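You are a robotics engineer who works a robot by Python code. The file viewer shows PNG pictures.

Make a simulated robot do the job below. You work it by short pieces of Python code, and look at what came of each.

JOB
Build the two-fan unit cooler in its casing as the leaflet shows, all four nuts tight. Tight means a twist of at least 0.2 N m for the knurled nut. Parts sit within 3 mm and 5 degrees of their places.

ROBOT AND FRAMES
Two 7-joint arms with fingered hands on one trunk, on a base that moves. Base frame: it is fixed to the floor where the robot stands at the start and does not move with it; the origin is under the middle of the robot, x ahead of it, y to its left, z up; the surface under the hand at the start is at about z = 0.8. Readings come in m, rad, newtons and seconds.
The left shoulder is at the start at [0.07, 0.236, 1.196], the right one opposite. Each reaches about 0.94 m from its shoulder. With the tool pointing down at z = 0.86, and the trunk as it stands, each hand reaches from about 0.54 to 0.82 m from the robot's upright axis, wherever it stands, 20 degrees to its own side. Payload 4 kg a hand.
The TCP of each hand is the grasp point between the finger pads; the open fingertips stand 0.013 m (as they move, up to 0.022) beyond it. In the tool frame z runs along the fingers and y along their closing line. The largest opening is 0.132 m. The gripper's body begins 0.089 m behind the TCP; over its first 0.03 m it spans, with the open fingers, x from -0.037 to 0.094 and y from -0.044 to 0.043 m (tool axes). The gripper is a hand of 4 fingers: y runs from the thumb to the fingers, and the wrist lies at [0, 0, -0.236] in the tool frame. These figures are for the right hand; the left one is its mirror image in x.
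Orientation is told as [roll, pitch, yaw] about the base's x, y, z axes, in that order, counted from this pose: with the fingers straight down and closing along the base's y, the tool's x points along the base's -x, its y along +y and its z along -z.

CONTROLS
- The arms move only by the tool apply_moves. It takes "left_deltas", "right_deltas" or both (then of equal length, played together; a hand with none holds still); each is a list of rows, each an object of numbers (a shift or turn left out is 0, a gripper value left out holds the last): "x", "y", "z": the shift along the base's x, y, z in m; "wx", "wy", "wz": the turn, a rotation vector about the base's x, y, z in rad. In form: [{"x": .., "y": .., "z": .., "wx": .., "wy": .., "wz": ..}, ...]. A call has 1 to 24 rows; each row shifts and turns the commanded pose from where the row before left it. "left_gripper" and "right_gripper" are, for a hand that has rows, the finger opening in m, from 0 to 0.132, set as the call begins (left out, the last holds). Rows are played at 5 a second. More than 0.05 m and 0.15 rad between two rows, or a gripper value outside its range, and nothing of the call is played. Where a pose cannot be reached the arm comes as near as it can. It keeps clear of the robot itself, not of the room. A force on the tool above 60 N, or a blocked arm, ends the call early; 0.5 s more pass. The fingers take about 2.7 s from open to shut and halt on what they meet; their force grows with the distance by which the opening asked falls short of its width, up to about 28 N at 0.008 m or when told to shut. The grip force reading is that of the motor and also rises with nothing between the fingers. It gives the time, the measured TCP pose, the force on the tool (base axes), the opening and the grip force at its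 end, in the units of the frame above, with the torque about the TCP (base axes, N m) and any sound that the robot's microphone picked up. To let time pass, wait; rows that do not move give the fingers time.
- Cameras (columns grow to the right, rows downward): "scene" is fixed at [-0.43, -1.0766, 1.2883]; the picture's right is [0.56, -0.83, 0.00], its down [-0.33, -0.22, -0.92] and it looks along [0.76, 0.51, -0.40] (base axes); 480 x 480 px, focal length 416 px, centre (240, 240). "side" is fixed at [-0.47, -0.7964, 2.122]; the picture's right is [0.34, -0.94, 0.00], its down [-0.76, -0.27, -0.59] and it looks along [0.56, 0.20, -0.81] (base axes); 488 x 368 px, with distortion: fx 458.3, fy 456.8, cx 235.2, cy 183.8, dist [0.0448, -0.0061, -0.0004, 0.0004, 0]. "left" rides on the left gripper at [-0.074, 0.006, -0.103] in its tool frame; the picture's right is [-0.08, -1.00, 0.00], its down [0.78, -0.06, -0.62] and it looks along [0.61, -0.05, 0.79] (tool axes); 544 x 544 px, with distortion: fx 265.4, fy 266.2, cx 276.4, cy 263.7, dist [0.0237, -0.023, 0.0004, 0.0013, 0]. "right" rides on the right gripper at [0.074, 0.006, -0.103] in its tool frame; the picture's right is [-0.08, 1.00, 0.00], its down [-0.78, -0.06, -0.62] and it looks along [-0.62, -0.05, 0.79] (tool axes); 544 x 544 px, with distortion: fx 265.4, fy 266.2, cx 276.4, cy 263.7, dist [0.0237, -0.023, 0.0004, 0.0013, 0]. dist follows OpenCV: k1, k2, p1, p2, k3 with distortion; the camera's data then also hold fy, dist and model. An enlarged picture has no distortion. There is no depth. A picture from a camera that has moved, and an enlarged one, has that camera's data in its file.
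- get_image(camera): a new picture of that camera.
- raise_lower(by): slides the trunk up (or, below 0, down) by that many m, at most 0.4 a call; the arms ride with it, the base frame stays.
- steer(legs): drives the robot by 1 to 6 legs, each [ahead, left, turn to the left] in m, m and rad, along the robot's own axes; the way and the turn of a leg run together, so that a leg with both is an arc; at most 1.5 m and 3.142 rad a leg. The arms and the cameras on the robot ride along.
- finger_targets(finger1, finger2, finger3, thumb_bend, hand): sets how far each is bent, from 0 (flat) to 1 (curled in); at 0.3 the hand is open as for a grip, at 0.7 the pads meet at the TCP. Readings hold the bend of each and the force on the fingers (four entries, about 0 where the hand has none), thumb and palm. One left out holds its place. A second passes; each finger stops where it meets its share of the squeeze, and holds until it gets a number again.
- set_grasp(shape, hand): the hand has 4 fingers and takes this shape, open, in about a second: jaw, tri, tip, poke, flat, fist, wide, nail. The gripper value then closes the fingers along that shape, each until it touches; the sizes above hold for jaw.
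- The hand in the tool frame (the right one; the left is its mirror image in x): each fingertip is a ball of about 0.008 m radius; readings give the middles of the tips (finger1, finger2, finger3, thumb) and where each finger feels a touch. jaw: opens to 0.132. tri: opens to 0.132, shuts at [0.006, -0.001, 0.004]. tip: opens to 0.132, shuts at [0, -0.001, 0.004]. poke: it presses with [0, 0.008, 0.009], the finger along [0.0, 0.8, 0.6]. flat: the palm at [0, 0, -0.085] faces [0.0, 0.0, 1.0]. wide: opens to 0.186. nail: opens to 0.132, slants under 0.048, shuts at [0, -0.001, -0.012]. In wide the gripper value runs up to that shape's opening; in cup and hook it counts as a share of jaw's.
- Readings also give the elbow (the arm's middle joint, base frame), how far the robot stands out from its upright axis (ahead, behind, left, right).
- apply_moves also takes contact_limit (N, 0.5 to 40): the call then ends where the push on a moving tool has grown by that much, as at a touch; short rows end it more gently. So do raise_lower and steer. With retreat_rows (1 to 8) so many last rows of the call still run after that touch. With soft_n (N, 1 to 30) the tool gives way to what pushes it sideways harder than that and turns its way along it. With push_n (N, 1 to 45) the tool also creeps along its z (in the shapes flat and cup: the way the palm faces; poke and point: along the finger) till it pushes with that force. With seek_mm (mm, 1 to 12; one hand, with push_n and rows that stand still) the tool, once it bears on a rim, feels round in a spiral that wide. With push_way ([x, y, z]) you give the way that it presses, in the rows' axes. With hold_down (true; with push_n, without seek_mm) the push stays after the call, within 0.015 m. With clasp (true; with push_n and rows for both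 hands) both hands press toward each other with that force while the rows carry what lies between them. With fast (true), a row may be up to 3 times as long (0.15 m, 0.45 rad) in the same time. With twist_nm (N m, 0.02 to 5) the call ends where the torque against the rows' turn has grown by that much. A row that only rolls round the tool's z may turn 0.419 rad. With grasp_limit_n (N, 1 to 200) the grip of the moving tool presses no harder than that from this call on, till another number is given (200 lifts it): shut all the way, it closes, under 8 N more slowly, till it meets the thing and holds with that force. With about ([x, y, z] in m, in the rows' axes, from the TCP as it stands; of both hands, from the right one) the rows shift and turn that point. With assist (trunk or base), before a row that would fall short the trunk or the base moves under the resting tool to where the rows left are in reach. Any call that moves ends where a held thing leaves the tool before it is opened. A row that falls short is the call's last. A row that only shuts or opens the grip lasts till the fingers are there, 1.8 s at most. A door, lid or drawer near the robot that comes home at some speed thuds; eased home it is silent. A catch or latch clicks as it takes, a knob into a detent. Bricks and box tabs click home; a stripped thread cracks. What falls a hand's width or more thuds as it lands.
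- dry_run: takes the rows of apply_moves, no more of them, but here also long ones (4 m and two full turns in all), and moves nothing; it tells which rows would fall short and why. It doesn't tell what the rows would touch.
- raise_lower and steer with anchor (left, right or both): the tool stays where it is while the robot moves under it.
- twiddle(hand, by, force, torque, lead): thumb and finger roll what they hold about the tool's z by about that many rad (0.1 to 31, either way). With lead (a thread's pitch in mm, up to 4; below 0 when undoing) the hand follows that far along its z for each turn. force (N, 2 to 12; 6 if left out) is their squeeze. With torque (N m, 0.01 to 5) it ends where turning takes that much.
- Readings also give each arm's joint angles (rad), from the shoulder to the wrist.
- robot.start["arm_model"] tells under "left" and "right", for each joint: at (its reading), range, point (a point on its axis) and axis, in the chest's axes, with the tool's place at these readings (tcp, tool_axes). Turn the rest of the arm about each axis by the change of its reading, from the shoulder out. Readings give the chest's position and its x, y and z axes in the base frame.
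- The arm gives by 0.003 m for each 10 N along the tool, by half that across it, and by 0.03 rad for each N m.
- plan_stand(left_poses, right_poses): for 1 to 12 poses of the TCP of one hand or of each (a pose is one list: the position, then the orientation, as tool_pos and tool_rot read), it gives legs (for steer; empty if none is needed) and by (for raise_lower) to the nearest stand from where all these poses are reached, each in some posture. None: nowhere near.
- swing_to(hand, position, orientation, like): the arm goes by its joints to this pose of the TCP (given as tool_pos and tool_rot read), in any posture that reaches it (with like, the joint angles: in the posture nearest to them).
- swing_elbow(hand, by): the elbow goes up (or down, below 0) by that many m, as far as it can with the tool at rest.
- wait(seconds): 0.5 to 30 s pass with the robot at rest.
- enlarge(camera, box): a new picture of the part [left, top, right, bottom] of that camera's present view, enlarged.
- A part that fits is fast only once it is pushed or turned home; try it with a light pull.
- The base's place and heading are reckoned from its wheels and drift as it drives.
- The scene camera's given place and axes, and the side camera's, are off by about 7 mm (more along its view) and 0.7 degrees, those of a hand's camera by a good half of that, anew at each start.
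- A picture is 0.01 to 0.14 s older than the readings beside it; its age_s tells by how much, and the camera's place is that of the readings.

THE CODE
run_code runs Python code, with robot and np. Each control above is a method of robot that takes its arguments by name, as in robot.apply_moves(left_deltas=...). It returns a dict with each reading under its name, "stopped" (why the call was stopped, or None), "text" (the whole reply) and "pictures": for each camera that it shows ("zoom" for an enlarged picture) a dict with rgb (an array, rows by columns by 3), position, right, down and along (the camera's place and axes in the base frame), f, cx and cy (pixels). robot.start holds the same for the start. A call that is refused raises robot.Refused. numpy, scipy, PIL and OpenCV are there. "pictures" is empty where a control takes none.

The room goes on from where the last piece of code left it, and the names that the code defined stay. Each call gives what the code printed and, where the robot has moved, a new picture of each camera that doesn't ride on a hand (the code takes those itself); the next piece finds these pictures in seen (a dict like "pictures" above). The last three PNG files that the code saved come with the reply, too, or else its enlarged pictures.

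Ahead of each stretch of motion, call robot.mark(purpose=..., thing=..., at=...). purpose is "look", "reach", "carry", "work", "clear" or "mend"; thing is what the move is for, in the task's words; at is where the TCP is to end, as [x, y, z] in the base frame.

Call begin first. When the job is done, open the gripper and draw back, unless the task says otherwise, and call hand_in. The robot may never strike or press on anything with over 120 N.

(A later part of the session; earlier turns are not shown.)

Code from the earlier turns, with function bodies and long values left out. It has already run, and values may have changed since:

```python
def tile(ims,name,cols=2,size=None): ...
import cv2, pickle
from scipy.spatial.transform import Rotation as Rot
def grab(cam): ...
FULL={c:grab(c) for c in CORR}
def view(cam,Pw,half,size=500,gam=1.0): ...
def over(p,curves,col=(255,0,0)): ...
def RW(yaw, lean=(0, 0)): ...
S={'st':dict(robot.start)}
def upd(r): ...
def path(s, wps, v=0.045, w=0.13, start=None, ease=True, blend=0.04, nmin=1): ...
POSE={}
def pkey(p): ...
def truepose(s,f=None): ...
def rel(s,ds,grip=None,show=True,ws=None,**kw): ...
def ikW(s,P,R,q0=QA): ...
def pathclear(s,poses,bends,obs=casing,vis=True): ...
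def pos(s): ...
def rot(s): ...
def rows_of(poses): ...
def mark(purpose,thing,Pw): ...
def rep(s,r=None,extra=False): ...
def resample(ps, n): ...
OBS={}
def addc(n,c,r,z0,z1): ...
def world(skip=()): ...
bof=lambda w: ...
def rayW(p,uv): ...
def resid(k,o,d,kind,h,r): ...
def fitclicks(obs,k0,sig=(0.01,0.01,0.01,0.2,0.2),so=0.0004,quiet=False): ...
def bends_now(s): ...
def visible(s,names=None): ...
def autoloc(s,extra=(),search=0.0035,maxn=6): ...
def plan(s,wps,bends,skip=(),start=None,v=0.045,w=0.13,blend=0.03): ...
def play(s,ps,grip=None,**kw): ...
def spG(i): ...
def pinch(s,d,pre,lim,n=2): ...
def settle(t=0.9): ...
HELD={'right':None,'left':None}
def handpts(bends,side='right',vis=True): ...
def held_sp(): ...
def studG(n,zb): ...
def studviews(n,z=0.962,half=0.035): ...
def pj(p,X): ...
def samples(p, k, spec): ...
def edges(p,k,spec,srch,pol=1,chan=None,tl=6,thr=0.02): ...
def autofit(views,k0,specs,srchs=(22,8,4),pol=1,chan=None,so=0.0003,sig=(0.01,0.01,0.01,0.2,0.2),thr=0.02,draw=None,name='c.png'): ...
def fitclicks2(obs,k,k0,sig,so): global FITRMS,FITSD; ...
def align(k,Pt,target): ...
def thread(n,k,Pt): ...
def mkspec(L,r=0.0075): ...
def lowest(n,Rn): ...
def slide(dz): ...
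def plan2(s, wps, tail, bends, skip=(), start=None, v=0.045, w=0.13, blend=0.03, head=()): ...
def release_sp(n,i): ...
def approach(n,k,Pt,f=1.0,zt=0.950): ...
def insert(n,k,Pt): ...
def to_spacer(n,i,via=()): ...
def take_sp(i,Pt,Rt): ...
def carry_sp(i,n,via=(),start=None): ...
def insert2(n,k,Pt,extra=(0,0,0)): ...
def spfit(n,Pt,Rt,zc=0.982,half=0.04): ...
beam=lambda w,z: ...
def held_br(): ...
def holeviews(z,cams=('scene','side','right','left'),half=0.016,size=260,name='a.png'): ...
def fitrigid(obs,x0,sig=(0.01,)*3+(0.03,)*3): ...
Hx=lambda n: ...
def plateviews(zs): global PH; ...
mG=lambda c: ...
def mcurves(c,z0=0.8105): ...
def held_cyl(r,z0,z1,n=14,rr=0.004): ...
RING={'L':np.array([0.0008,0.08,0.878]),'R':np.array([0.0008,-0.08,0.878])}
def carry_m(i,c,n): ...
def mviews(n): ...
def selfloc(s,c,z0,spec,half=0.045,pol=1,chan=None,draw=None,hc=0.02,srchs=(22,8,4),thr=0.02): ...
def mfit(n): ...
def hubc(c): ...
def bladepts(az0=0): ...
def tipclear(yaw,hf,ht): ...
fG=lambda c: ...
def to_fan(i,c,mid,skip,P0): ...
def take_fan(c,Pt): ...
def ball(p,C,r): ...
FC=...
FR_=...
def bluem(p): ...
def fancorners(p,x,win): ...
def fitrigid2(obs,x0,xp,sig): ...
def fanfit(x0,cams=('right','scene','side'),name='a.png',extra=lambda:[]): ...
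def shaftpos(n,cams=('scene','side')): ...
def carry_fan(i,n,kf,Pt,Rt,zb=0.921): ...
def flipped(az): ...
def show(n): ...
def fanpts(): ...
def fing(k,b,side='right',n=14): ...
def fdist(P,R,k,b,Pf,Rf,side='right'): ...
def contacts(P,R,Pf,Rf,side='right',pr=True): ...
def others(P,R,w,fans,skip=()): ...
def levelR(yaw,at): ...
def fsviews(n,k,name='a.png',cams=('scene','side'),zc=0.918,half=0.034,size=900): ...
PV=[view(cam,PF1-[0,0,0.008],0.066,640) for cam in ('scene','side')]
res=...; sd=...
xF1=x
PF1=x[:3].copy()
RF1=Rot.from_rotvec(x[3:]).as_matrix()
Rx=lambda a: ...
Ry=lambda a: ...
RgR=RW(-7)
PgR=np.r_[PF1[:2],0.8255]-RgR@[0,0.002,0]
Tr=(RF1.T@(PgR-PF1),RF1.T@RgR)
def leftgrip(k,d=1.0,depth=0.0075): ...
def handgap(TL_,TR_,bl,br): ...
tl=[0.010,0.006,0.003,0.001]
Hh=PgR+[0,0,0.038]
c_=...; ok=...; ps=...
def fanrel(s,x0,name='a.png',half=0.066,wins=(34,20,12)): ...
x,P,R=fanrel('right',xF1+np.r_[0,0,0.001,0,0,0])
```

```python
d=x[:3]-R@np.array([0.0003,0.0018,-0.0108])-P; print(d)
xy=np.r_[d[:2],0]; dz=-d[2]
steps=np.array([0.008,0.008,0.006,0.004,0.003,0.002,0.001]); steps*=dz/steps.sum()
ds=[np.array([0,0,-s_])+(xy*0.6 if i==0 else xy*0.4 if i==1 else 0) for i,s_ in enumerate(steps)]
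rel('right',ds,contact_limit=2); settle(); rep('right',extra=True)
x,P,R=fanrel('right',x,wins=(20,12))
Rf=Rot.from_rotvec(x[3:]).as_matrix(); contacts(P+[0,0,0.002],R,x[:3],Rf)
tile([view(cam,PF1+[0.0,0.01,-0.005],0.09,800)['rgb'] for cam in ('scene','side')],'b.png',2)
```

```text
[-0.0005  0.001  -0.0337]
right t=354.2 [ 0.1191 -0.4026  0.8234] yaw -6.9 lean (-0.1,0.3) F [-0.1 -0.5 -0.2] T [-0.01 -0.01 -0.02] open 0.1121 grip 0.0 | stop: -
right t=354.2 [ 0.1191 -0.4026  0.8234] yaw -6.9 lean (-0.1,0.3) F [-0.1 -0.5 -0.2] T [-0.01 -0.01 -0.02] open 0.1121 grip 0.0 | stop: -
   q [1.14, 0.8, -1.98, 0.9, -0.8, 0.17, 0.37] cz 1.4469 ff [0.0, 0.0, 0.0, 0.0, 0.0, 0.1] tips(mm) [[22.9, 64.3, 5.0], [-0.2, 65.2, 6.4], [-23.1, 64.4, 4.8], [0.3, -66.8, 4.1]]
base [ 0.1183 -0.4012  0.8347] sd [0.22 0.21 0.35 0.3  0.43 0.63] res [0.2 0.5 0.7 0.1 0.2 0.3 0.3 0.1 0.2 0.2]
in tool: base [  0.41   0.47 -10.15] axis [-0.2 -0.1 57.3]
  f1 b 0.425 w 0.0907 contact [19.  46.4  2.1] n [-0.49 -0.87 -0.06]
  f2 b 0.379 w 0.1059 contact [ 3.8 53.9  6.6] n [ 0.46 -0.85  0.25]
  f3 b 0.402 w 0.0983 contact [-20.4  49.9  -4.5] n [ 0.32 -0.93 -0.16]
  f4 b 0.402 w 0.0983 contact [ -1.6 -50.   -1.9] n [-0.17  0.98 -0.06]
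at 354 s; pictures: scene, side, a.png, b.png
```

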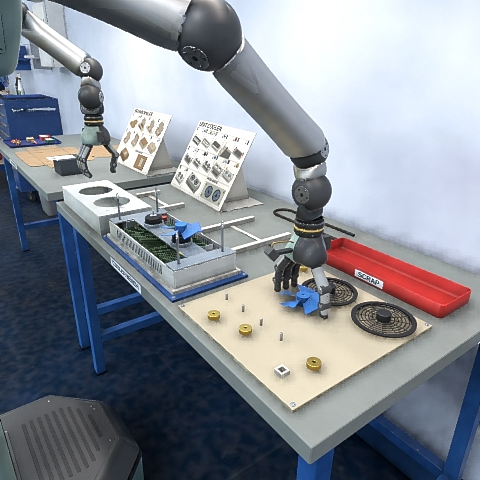

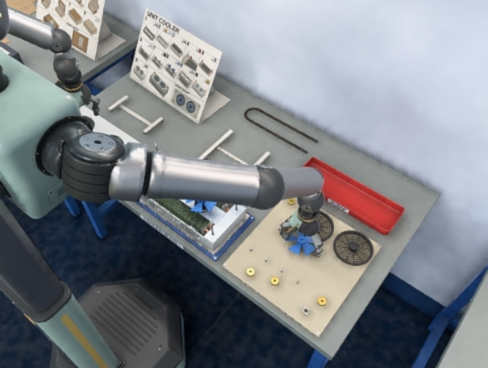

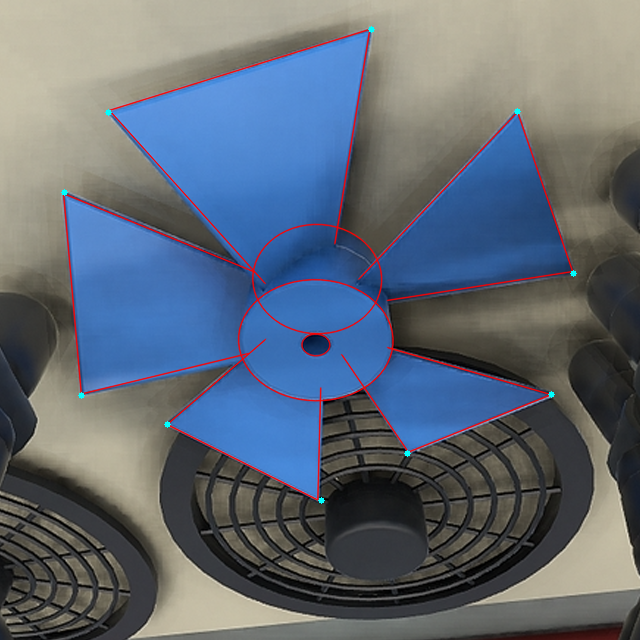

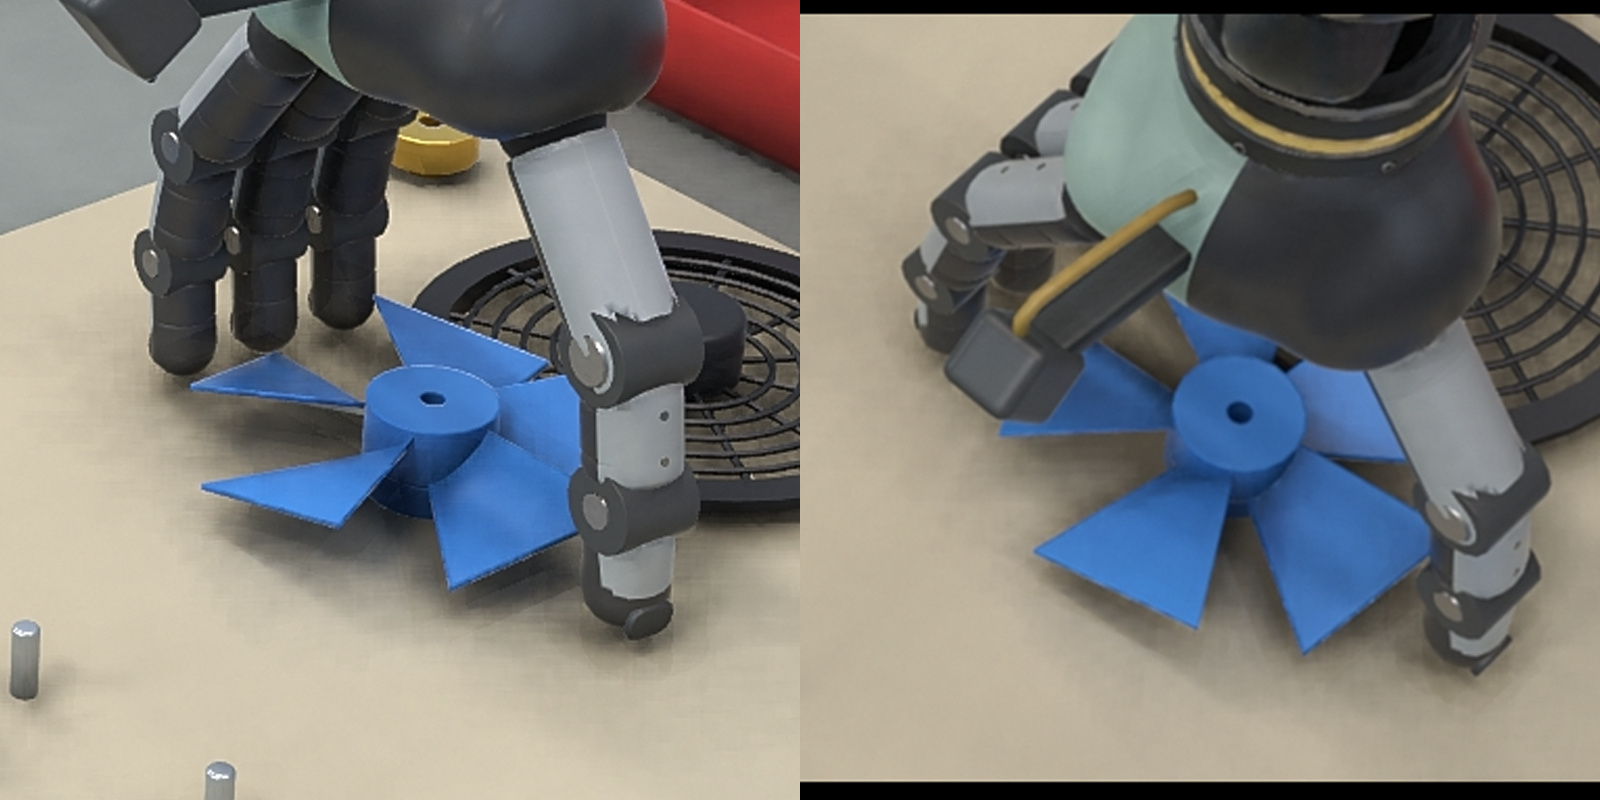

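```python
r=upd(robot.finger_targets(hand='right',finger1=0.50,finger3=0.46,thumb_bend=0.465)); settle(0.6); rep('right',extra=True)
x,P,R=fanrel('right',x,wins=(20,12))
Rf=Rot.from_rotvec(x[3:]).as_matrix(); contacts(P+[0,0,0.002],R,x[:3],Rf)
tile([view(cam,PF1+[0.0,0.01,-0.005],0.09,800)['rgb'] for cam in ('scene','side')],'b.png',2)
```

```text
right t=355.5 [ 0.1189 -0.4032  0.8233] yaw -6.9 lean (-0.1,0.3) F [ 0.7 -0.6  0.1] T [ 0.02 -0.02  0.01] open 0.0964 grip 2.6 | stop: -
   q [1.14, 0.8, -1.98, 0.9, -0.8, 0.17, 0.37] cz 1.4469 ff [1.7, 0.0, 0.4, 0.0, 2.4, 0.1] tips(mm) [[23.6, 49.3, 7.1], [-0.2, 65.2, 6.4], [-23.6, 53.5, 5.5], [0.9, -59.1, 5.1]]
   meanF [ 0.1 -0.1 -0.3]   touch [[19.7, 44.4, 2.5], None, [-20.0, 49.1, -2.4], [-0.6, -52.0, -0.3]]
base [ 0.118  -0.403   0.8351] sd [0.23 0.21 0.35 0.31 0.42 0.64] res [0.3 0.3 0.3 0.3 0.1 0.3 0.3 0.2 0.2 0.3]
in tool: base [  0.3   -0.72 -10.62] axis [ 0.1  0.7 57.3]
  f1 b 0.433 w 0.0881 contact [19.1 45.3  0.9] n [-0.48 -0.86 -0.2 ]
  f2 b 0.384 w 0.1043 contact [ 3.9 52.9  5.4] n [ 0.48 -0.87  0.1 ]
  f3 b 0.409 w 0.0960 contact [-20.3  48.8  -5.6] n [ 0.32 -0.95 -0.05]
  f4 b 0.395 w 0.1006 contact [ -1.8 -51.1  -1.7] n [-0.2   0.98 -0.04]
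at 355 s; pictures: scene, side, a.png, b.png
```

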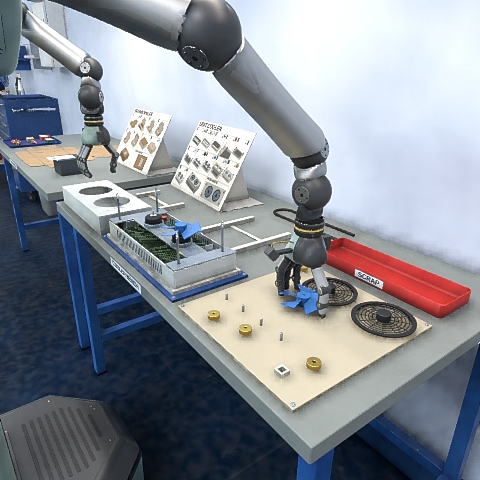

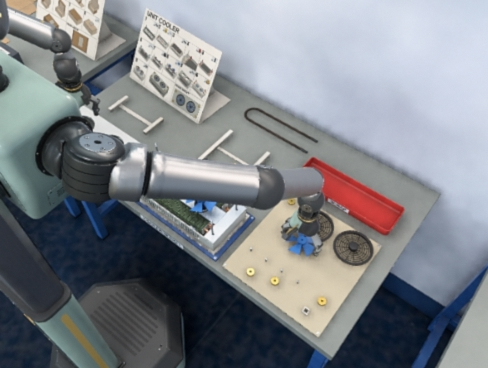

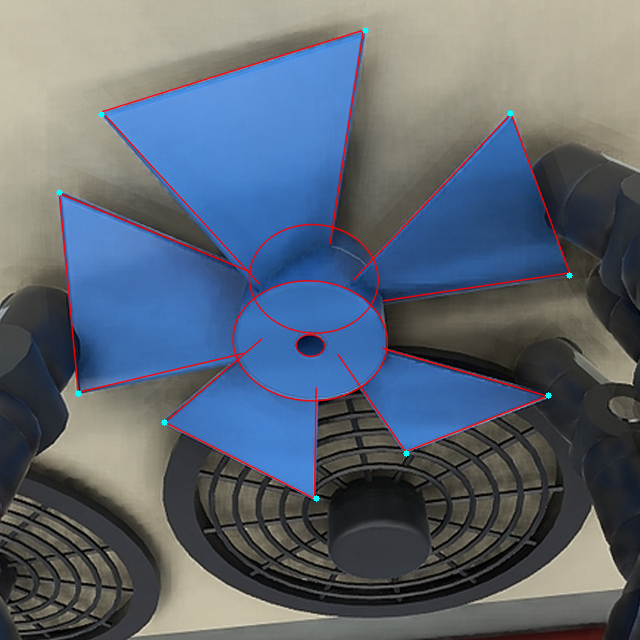

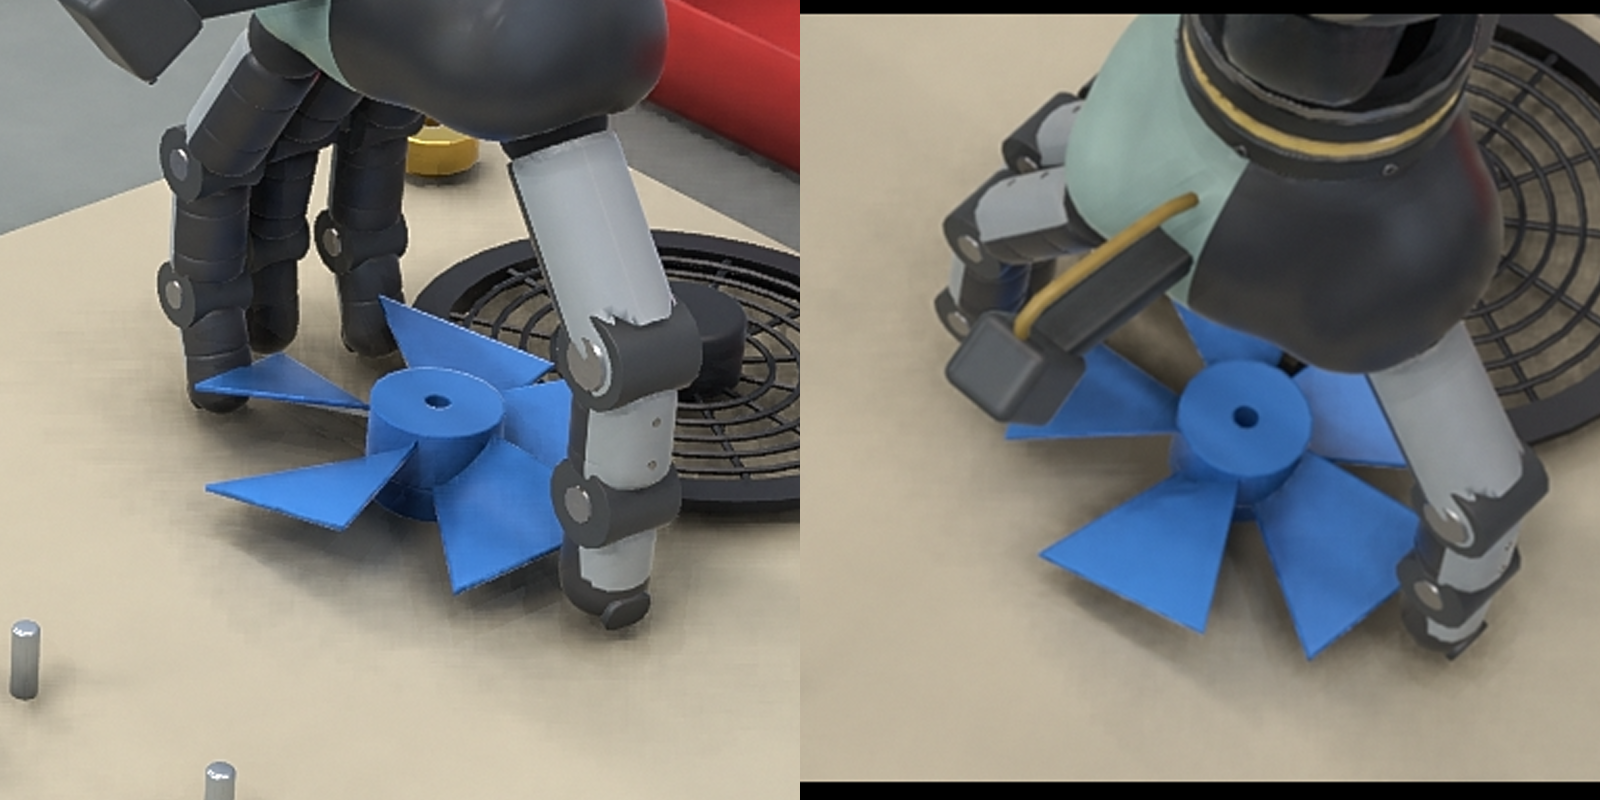

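```python
upd(robot.wait(seconds=0.8)); rep('right',extra=True); print(S['last']['right_bend'])
if S['st']['right_gripper_force']<5:
    r=upd(robot.finger_targets(hand='right',finger1=0.50,finger3=0.47,thumb_bend=0.465)); upd(robot.wait(seconds=0.5)); rep('right',extra=True); print(S['last']['right_bend'])
x,P,R=fanrel('right',x,wins=(20,12))
```

```text
right t=356.3 [ 0.1188 -0.4031  0.8233] yaw -6.9 lean (-0.1,0.3) F [-0.4  0.5  0.2] T [-0.01 -0.03 -0.02] open 0.0955 grip 3.9 | stop: -
   q [1.14, 0.8, -1.98, 0.9, -0.8, 0.17, 0.37] cz 1.4469 ff [2.8, 0.0, 1.3, 0.1, 4.3, 0.0] tips(mm) [[23.6, 49.3, 7.1], [-0.2, 65.2, 6.4], [-22.6, 50.2, 5.5], [0.7, -59.1, 3.8]]
   meanF [-0.1 -0.1 -0. ]   touch [[19.7, 44.5, 2.8], None, [-21.3, 48.3, -3.0], [-1.1, -51.4, 0.3]]
[0.45, 0.36, 0.44, 0.4]
right t=357.6 [ 0.1188 -0.4031  0.8233] yaw -6.9 lean (-0.1,0.3) F [-1.  -0.9 -0.4] T [-0.01 -0.    0.02] open 0.0956 grip 5.0 | stop: -
   q [1.14, 0.8, -1.98, 0.9, -0.8, 0.17, 0.37] cz 1.4469 ff [1.6, 0.0, 3.2, 0.1, 5.1, 0.1] tips(mm) [[22.7, 48.8, 6.8], [-0.2, 65.2, 6.4], [-23.3, 48.7, 5.9], [-0.2, -60.3, 4.6]]
   meanF [-0.6  0.2 -0.1]   touch [[20.0, 44.9, 2.8], None, [-20.5, 47.2, -3.6], [-0.8, -52.7, -0.8]]
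[0.46, 0.36, 0.45, 0.41]
base [ 0.1177 -0.4043  0.836 ] sd [0.23 0.21 0.36 0.3  0.41 0.65] res [1.  0.4 0.2 0.  0.1 0.2 0.2 0.2 0.1 0.2]
in tool: base [  0.5   -2.23 -11.49] axis [-1.6  0.9 57.3]
at 358 s; pictures: scene, side, a.png
```

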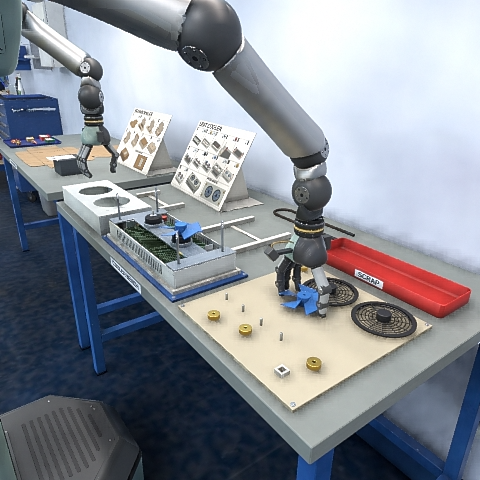

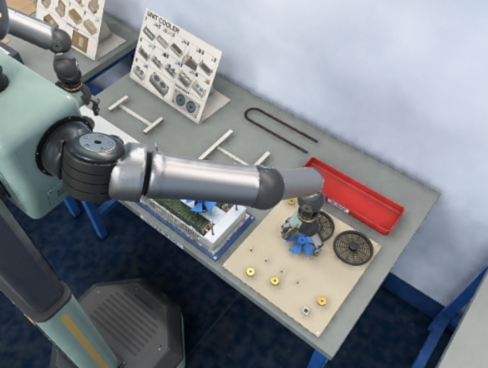

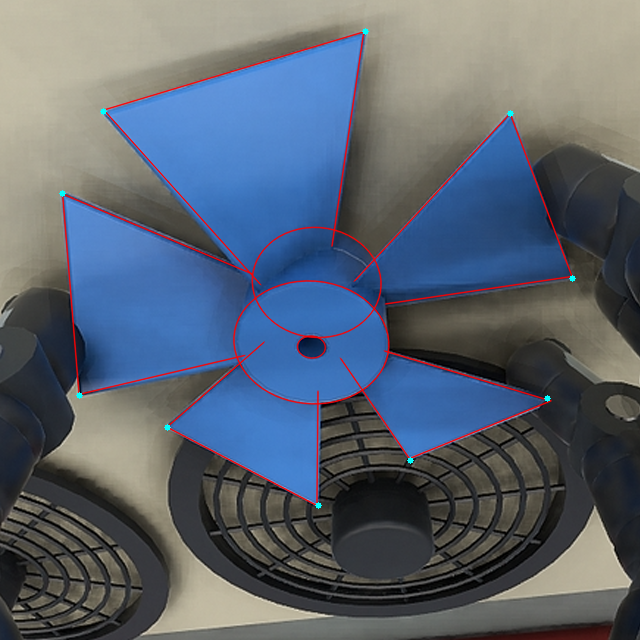

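```python
r=upd(robot.finger_targets(hand='right',finger2=0.43)); upd(robot.wait(seconds=1.0)); rep('right',extra=True); print(S['last']['right_bend'])
x,P,R=fanrel('right',x,wins=(20,12))
Rf=Rot.from_rotvec(x[3:]).as_matrix(); contacts(P+[0,0,0.002],R,x[:3],Rf)
tile([view(cam,PF1+[0.0,0.01,-0.005],0.09,800)['rgb'] for cam in ('scene','side')],'b.png',2)
```

```text
right t=359.5 [ 0.1188 -0.4031  0.8233] yaw -6.9 lean (-0.1,0.3) F [ 0.8 -0.1 -0.4] T [-0.01  0.01 -0.01] open 0.0956 grip 5.1 | stop: -
   q [1.14, 0.8, -1.98, 0.9, -0.8, 0.17, 0.37] cz 1.4469 ff [1.9, 0.4, 2.7, 0.0, 5.0, 0.0] tips(mm) [[22.7, 48.8, 6.8], [-0.3, 58.4, 5.9], [-22.2, 46.8, 5.0], [-0.4, -60.6, 2.9]]
   meanF [-0.1  0.1 -0. ]   touch [[20.6, 42.9, 1.7], [3.7, 51.5, 5.5], [-20.3, 46.9, -6.0], [-1.5, -53.1, -1.0]]
[0.46, 0.4, 0.46, 0.41]
base [ 0.1174 -0.4045  0.8362] sd [0.23 0.21 0.38 0.32 0.44 0.68] res [0.6 0.9 0.3 0.1 0.1 0.2 0.2 0.1 0.2 0.5]
in tool: base [  0.75  -2.47 -11.74] axis [-2.9  1.4 57.2]
  f1 b 0.444 w 0.0845 contact [19.1 43.6  0.2] n [-0.47 -0.88 -0.06]
  f2 b 0.393 w 0.1013 contact [ 3.8 51.3  3.8] n [ 0.46 -0.88 -0.09]
  f3 b 0.424 w 0.0911 contact [-19.9  47.1  -8.3] n [ 0.38 -0.91 -0.15]
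  f4 b 0.384 w 0.1043 contact [ -1.9 -52.8  -2.3] n [-0.2   0.97  0.1 ]
at 360 s; pictures: scene, side, a.png, b.png
```

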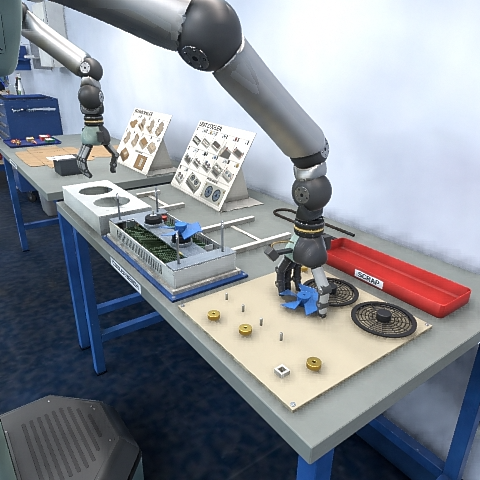

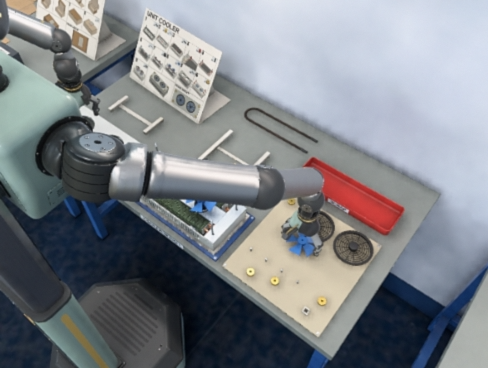

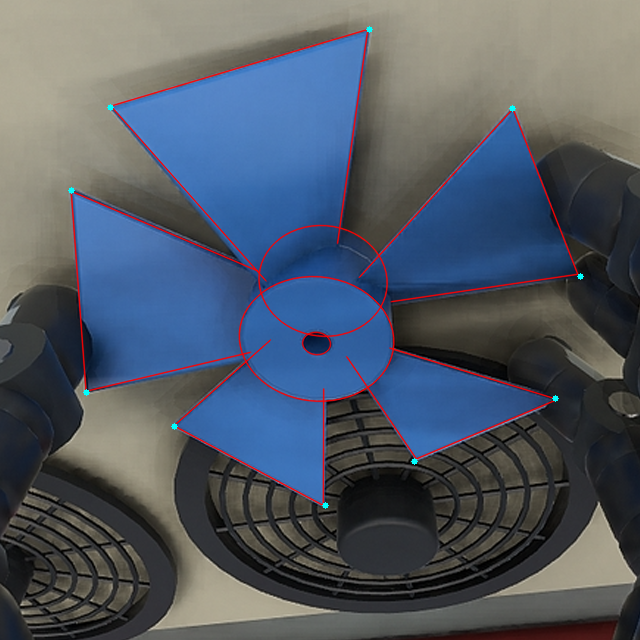

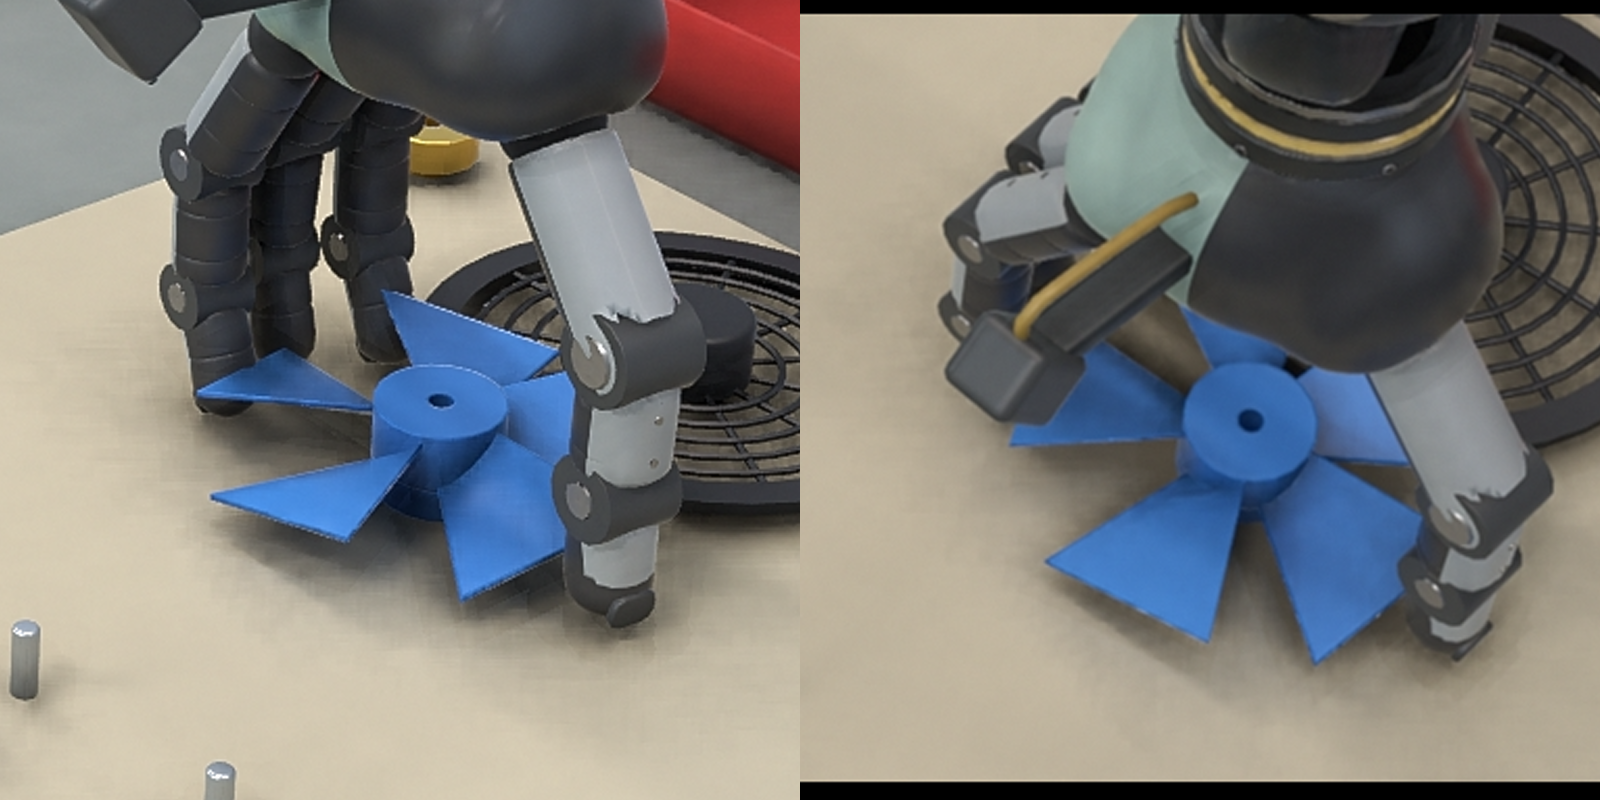

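```python
rel('right',[(-0.0005,0,0.002),(-0.0005,0,0.004),(0,0,0.006),(0,0,0.005),(0,0,0.003)]); settle(); rep('right',extra=True); print(S['last']['right_bend'])
x,P,R=fanrel('right',x+np.r_[-0.001,0,0.02,0,0,0],name='b.png')
upd(robot.wait(seconds=1.5)); rep('right',extra=True); print(S['last']['right_bend'])
x,P,R=fanrel('right',x,wins=(20,12))
Rf=Rot.from_rotvec(x[3:]).as_matrix(); contacts(P+[0,0,0.002],R,x[:3],Rf)
```

```text
right t=360.8 [ 0.1171 -0.4039  0.8438] yaw -6.9 lean (-0.2,0.3) F [-0.6 -1.6 -0.5] T [-0.01 -0.    0.01] open 0.0956 grip 4.9 | stop: -
right t=360.8 [ 0.1171 -0.4039  0.8438] yaw -6.9 lean (-0.2,0.3) F [-0.6 -1.6 -0.5] T [-0.01 -0.    0.01] open 0.0956 grip 4.9 | stop: -
   q [1.18, 0.86, -1.97, 0.99, -0.84, 0.13, 0.38] cz 1.4469 ff [1.9, 0.4, 2.7, 0.0, 5.1, 0.0] tips(mm) [[22.7, 48.8, 6.8], [-0.3, 58.4, 5.9], [-22.2, 46.8, 5.0], [-0.4, -60.6, 2.9]]
   touch [[20.1, 43.8, 1.9], [4.2, 51.8, 6.1], [-20.2, 47.2, -6.4], [-0.9, -53.1, -1.5]]
[0.46, 0.4, 0.46, 0.41]
base [ 0.1151 -0.4057  0.8559] sd [0.25 0.24 0.4  0.34 0.45 0.8 ] res [0.7 0.5 0.1 0.1 0.2 0.1 0.2 0.2]
in tool: base [  0.93  -2.62 -12.17] axis [-3.2  2.  57.2]
right t=362.3 [ 0.1173 -0.4038  0.8437] yaw -6.9 lean (-0.1,0.3) F [-0.1  0.4 -0.7] T [0.02 0.02 0.  ] open 0.0956 grip 5.1 | stop: -
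   q [1.18, 0.85, -1.97, 0.99, -0.84, 0.13, 0.37] cz 1.4469 ff [1.9, 0.4, 2.7, 0.0, 5.2, 0.0] tips(mm) [[22.7, 48.8, 6.8], [-0.3, 58.4, 5.9], [-22.2, 46.8, 5.0], [-0.4, -60.6, 2.9]]
   meanF [ 0.1  0.1 -0.5]   touch [[20.2, 43.2, 2.2], [4.3, 53.0, 5.6], [-19.6, 47.1, -6.4], [-0.4, -52.9, -0.3]]
[0.46, 0.4, 0.46, 0.41]
base [ 0.1154 -0.4054  0.8555] sd [0.24 0.22 0.41 0.34 0.46 0.74] res [1.1 1.  0.3 0.2 0.2 0.3 0.2 0.1 0.2 0.5]
in tool: base [  0.85  -2.49 -11.92] axis [-3.1  1.6 57.2]
  f1 b 0.444 w 0.0845 contact [19.2 43.6 -0.1] n [-0.47 -0.88 -0.09]
  f2 b 0.394 w 0.1010 contact [ 3.8 51.4  3.4] n [ 0.47 -0.87 -0.14]
  f3 b 0.426 w 0.0904 contact [-19.8  47.1  -8.8] n [ 0.39 -0.9  -0.21]
  f4 b 0.384 w 0.1043 contact [ -1.8 -52.7  -2.3] n [-0.2   0.98  0.1 ]
at 362 s; pictures: scene, side, b.png, a.png
```

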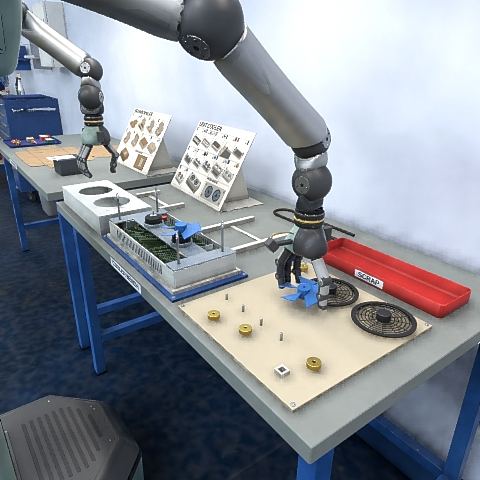

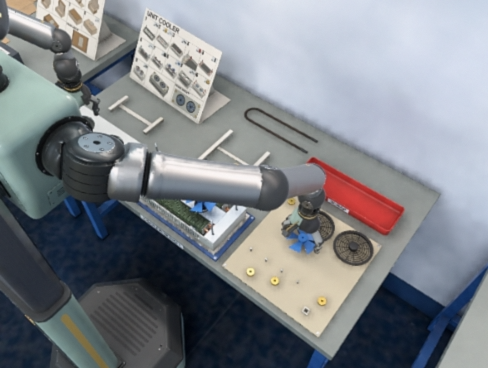

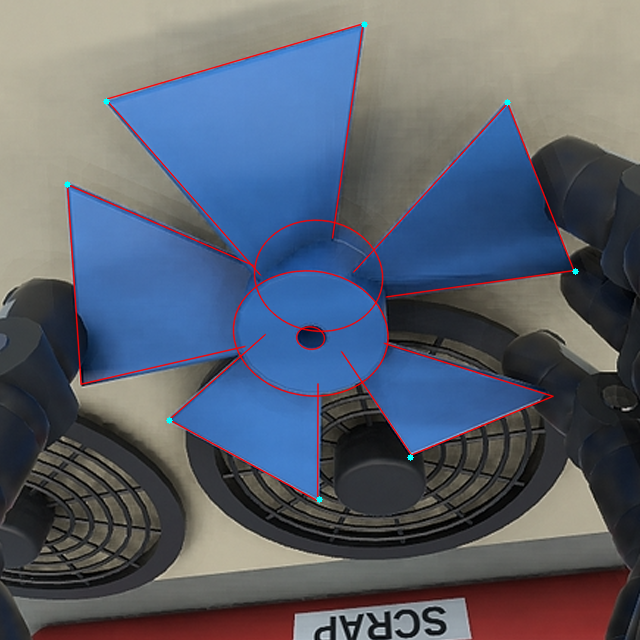

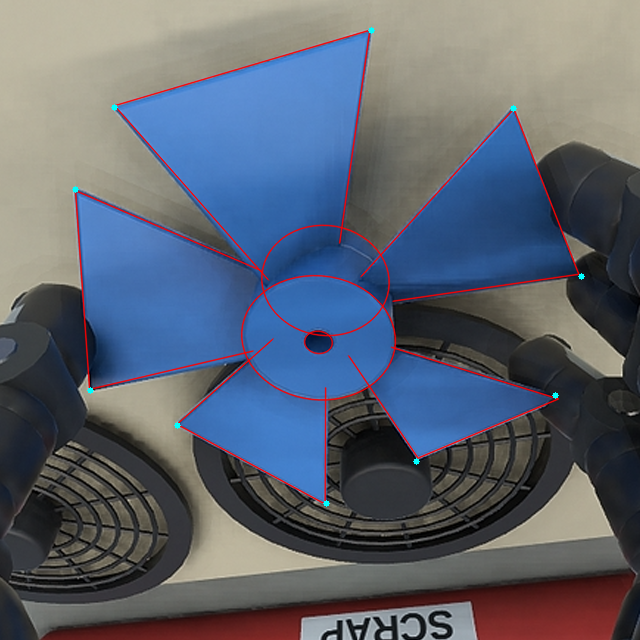

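```python
Rf=Rot.from_rotvec(x[3:]).as_matrix(); Pf=x[:3]+R@[0,0,0.002]
Tr=(Rf.T@(P-Pf),Rf.T@R); BR=[0.445,0.395,0.43,0.385]
for k in range(5):
    Tl=leftgrip(k); print(k,'gap',round(handgap(Tl,Tr,[0.41,0.38,0.41,0.41],BR)*1000,1),round(handgap(Tl,Tr,[0.365]*4,BR)*1000,1))
Tl=leftgrip(3,d=0)
C=np.array([0.0,0.075,1.05]); ph=-30
Rr0=Ry(ph)@Rx(90)@RW(0); Rf_=Rr0@Tr[1].T; a=Rf_[:,2]; Rf_=Rot.from_rotvec(np.cross(a,[0,1,0])).as_matrix()@Rf_
PrH=C+Rf_@Tr[0]; RrH=Rf_@Tr[1]; PlH=C+Rf_@Tl[0]; RlH=Rf_@Tl[1]; Plp=PlH+[0,0.045,0]
Rd_=Rx(90)@RlH; yl=np.degrees(np.arctan2(-Rd_[0,1],Rd_[1,1]))%360; print('left yaw',yl)
def slerp(A,B,t): return Rot.from_rotvec(Rot.from_matrix(B@A.T).as_rotvec()*t).as_matrix()@A
Rr_=rot('right'); Pr_=pos('right')
wr=[(Pr_+[-0.003,0.008,0.06],Rr_),(np.array([0.07,-0.27,1.02]),slerp(Rr_,RrH,0.25)),(np.array([0.015,-0.06,1.05]),slerp(Rr_,RrH,0.8)),(PrH,RrH)]
Pl_=pos('left')
wl=[(Pl_*(1-t)+Plp*t+[0,0.05*np.sin(np.pi*t),0.05*np.sin(np.pi*t)],Rx(-90*t)@RW(90+(yl-90)*t)) for t in (0.2,0.4,0.6,0.8,1.0)]
def res2(s,w,n,blend=0.03):
    ps=path(s,w,v=0.004,w=0.0125,ease=False,blend=blend); return resample(ps,n)
HELD['right']=held_cyl(0.054,-0.01,0.013,n=24); OBS.pop('fan1',None)
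pr_=res2('right',wr,24); pl_=res2('left',wl,24)
rr=rows_of(pr_); rl=rows_of(pl_)
nrm=lambda rows:(np.round([np.linalg.norm([r['x'],r['y'],r['z']]) for r in rows],3),np.round([np.linalg.norm([r['wx'],r['wy'],r['wz']]) for r in rows],2))
print(nrm(rr),nrm(rl))
print(pathclear('right',pr_[1:],BR,obs=world(('board',))),pathclear('left',pl_,[0.365]*4,obs=world()))
print(robot.dry_run(left_deltas=rl,right_deltas=rr)['text'][:600])
print([round(handgap(a,b,[0.365]*4,BR),3) for a,b in zip(pl_[-5:],pr_[-5:])])
```

```text
0 gap 6.0 7.4
1 gap -0.1 4.3
2 gap -7.1 -6.0
3 gap 20.2 23.3
4 gap -14.3 -8.9
left yaw 231.25815203771197
(array([0.015, 0.029, 0.027, 0.029, 0.029, 0.029, 0.029, 0.029, 0.025, 0.022, 0.022, 0.022, 0.022, 0.022, 0.022, 0.022, 0.022, 0.023, 0.026, 0.029, 0.029,
       0.029, 0.029, 0.015]), array([0.  , 0.  , 0.03, 0.07, 0.07, 0.07, 0.07, 0.07, 0.08, 0.09, 0.09, 0.09, 0.09, 0.09, 0.09, 0.09, 0.09, 0.09, 0.08, 0.07, 0.07, 0.07, 0.07, 0.03])) (array([0.007, 0.013, 0.013, 0.013, 0.013, 0.013, 0.013, 0.013, 0.013, 0.013, 0.014, 0.014, 0.014, 0.015, 0.016, 0.018, 0.018, 0.018, 0.018, 0.02 , 0.02 ,
       0.02 , 0.02 , 0.01 ]), array([0.06, 0.13, 0.13, 0.13, 0.13, 0.13, 0.13, 0.13, 0.13, 0.13, 0.13, 0.13, 0.13, 0.13, 0.13, 0.13, 0.13, 0.13, 0.13, 0.13, 0.13, 0.13, 0.13, 0.06]))
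(0.0293, 'g1k', 160, array([ 0.116 , -0.4003,  0.8677])) (0.0475, 'studNL', 71, array([-0.003 ,  0.1779,  1.0542]))
every row is in reach
left fingertips at the last pose, as now bent (base frame): [[0.369, -0.227, 1.093], [0.383, -0.232, 1.075], [0.396, -0.237, 1.058], [0.32, -0.207, 1.022]]
right fingertips at the last pose, as now bent (base frame): [[0.3, -0.233, 1.082], [0.314, -0.238, 1.102], [0.338, -0.247, 1.104], [0.369, -0.262, 0.999]]
[np.float64(0.16), np.float64(0.119), np.float64(0.08), np.float64(0.046), np.float64(0.035)]
at 362 s; pictures: scene, side
```

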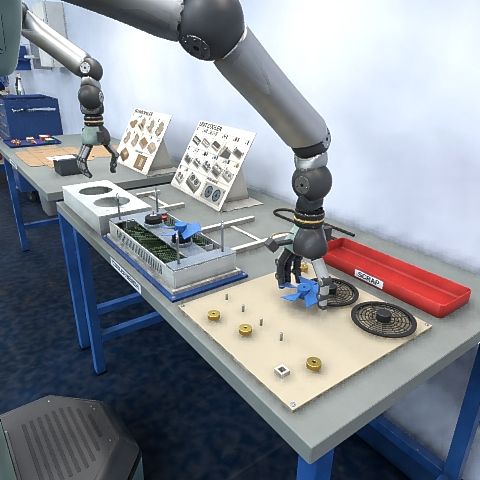

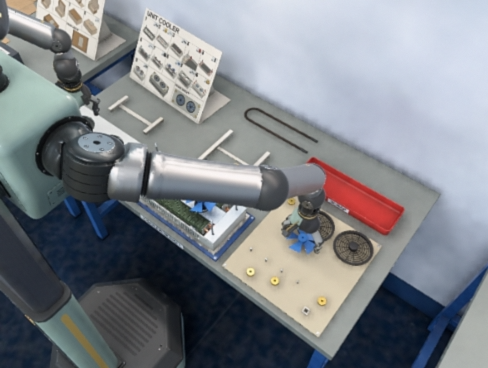

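```python
t=robot.dry_run(left_deltas=rows_of(pl_[::2]+[(PlH,RlH)]),right_deltas=rows_of(pr_[::2]+[pr_[-1]]))['text'].split('\n')[0]; print(t)
if 'every row' in t:
    mark('mend','fan 1',PrH)
    upd(robot.apply_moves(left_deltas=rl,right_deltas=rr,left_gripper=0.110)); settle(); rep('right',extra=True); rep('left',extra=True)
    P,R=pos('right'),rot('right'); Rf=R@Tr[1].T; x0=np.r_[P-Rf@Tr[0],Rot.from_matrix(Rf).as_rotvec()]
    xr,Pr_,Rr_=fanrel('right',x0,name='b.png')
    xl,Pl_,Rl_=fanrel('left',x0,name='a.png')
```

```text
every row is in reach
right t=368.2 [-0.      0.0853  1.0525] yaw 87.5 lean (2.0,-86.7) F [-0.1 -0.1 -0.3] T [ 0.02 -0.02  0.02] open 0.0955 grip 5.0 | stop: -
   q [0.86, 0.87, -1.76, 1.7, 0.1, 0.73, 0.26] cz 1.448 ff [2.3, 0.5, 2.0, 0.0, 4.7, 0.1] tips(mm) [[22.7, 48.8, 6.8], [-0.3, 58.4, 5.9], [-23.0, 46.3, 4.3], [-0.3, -60.6, 3.8]]
   touch [[20.4, 43.9, 2.6], [4.5, 50.9, 5.0], [-18.7, 46.9, -7.9], [-1.2, -52.9, 0.5]]
left t=368.2 [0.0009 0.1273 1.0491] yaw -90.1 lean (0.2,89.8) F [-0.1 -0.5  1.1] T [-0.04 -0.    0.01] open 0.1099 grip 0.2 | stop: -
   q [0.75, 0.91, -1.64, 1.65, 0.05, 0.84, 1.63] cz 1.448 ff [0.0, 0.0, 0.1, 0.1, 0.1, 0.0] tips(mm) [[-23.5, 63.5, 6.2], [0.8, 63.4, 6.2], [23.0, 62.3, 6.5], [0.7, -63.9, 4.0]]
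base [0.0013 0.0721 1.0495] sd [0.3  0.64 0.25 0.82 0.44 0.67] res [0.  0.1 0.2 0.5 0.1 0.1 0.1]
in tool: base [  1.4   -2.33 -12.94] axis [-5.5  2.5 57. ]
base [0.001  0.0795 1.0499] sd [0.3  0.66 0.37 0.98 0.97 0.68] res [0.2 0.1 0.2 0.  0.2 0.2]
in tool: base [-0.57  1.08 47.12] axis [ -0.7   3.  -57.2]
at 368 s; pictures: scene, side, b.png, a.png
```

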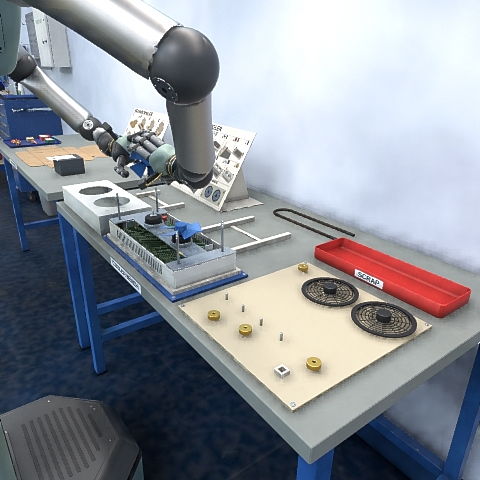

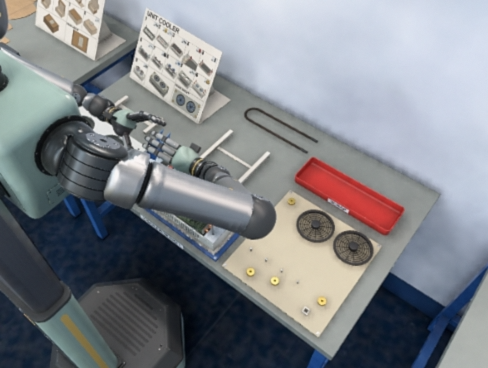

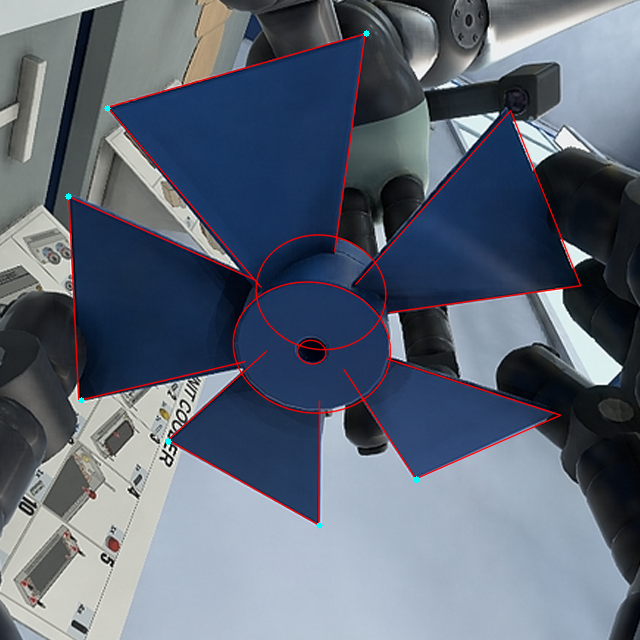

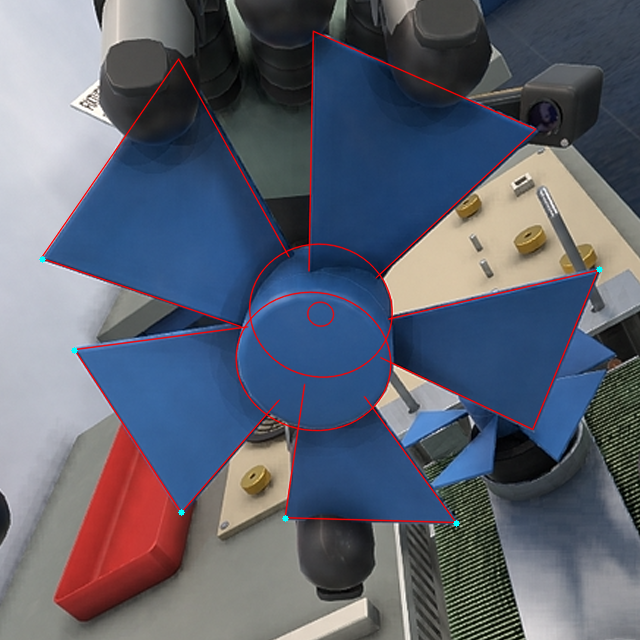

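```python
Rf=Rot.from_rotvec(xl[3:]).as_matrix(); Rdes=Rf@RW(53.55+72*3+90+1); Pdes=xl[:3]-Rdes@np.array([0,0.003,0.007])
d=Pdes-Pl_; w=Rot.from_matrix(Rdes@Rl_.T).as_rotvec(); print(d,np.degrees(w))
ax=Rdes[:,2]; da=(d@ax)*ax; dl=d-da
print('gap',handgap((Pdes,Rdes),(Pr_,Rr_),[0.365]*4,BR))
fr=np.array([0.2,0.22,0.2,0.15,0.11,0.07,0.035,0.015]); fl=np.array([0.4,0.35,0.25,0,0,0,0,0])
rel('left',[da*a+dl*b for a,b in zip(fr,fl)],ws=[w*b for b in fl],contact_limit=2); settle(); rep('left',extra=True); rep('right',extra=True)
xl,Pl_,Rl_=fanrel('left',xl,name='a.png')
Rf=Rot.from_rotvec(xl[3:]).as_matrix(); contacts(Pl_-Rl_[:,2]*0.003,Rl_,xl[:3],Rf,side='left')
tile([view(cam,C+[0,0.01,0],0.1,800)['rgb'] for cam in ('scene','side')],'b.png',2)
```

```text
[-0.0018 -0.04   -0.0004] [ 2.4407  0.3416 -1.9453]
gap 0.022332924777418935
left t=370.4 [-0.001   0.0869  1.0495] yaw -93.9 lean (2.0,86.9) F [-0.1 -0.5  0.1] T [ 0.   -0.01 -0.01] open 0.1099 grip 0.1 | stop: -
left t=370.4 [-0.001   0.0869  1.0495] yaw -93.9 lean (2.0,86.9) F [-0.1 -0.5  0.1] T [ 0.   -0.01 -0.01] open 0.1099 grip 0.1 | stop: -
   q [0.82, 0.84, -1.69, 1.68, 0.02, 0.74, 1.64] cz 1.4481 ff [0.0, 0.1, 0.0, 0.0, 0.0, 0.1] tips(mm) [[-23.5, 63.5, 6.2], [0.8, 63.4, 6.2], [23.0, 62.3, 6.5], [0.7, -63.9, 4.0]]
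right t=370.4 [0.0001 0.0851 1.0524] yaw 87.5 lean (2.0,-86.7) F [-0.5  1.1  0.1] T [-0.01 -0.01 -0.01] open 0.0955 grip 4.4 | stop: -
   q [0.86, 0.87, -1.76, 1.7, 0.1, 0.73, 0.26] cz 1.4481 ff [2.3, 0.5, 2.0, 0.0, 4.6, 0.0] tips(mm) [[22.7, 48.8, 6.8], [-0.3, 58.4, 5.9], [-23.0, 46.3, 4.3], [-0.3, -60.6, 3.8]]
   touch [[19.9, 44.9, 1.7], [4.6, 52.5, 4.7], [-19.1, 47.5, -9.1], [-1.1, -52.8, 0.1]]
base [0.0002 0.0803 1.0502] sd [0.23 0.41 0.32 0.79 0.6  0.38] res [0.3 0.1 0.2 0.  0.2 0.2 0.5 0.1]
in tool: base [0.87 3.6  7.14] axis [  0.4   0.2 -57.3]
  f1 b 0.401 w 0.0987 contact [-18.1  51.1  -2.4] n [ 0.6  -0.79 -0.14]
  f2 b 0.500 w 0.0660 contact [-8.  41.3 -4.2] n [-0.96 -0.23 -0.15]
  f3 b 0.393 w 0.1013 contact [18.6 51.6  4.8] n [-0.53 -0.85  0.04]
  f4 b 0.428 w 0.0898 contact [ -0.3 -45.8   0.4] n [-0.03  1.   -0.03]
at 370 s; pictures: scene, side, a.png, b.png
```

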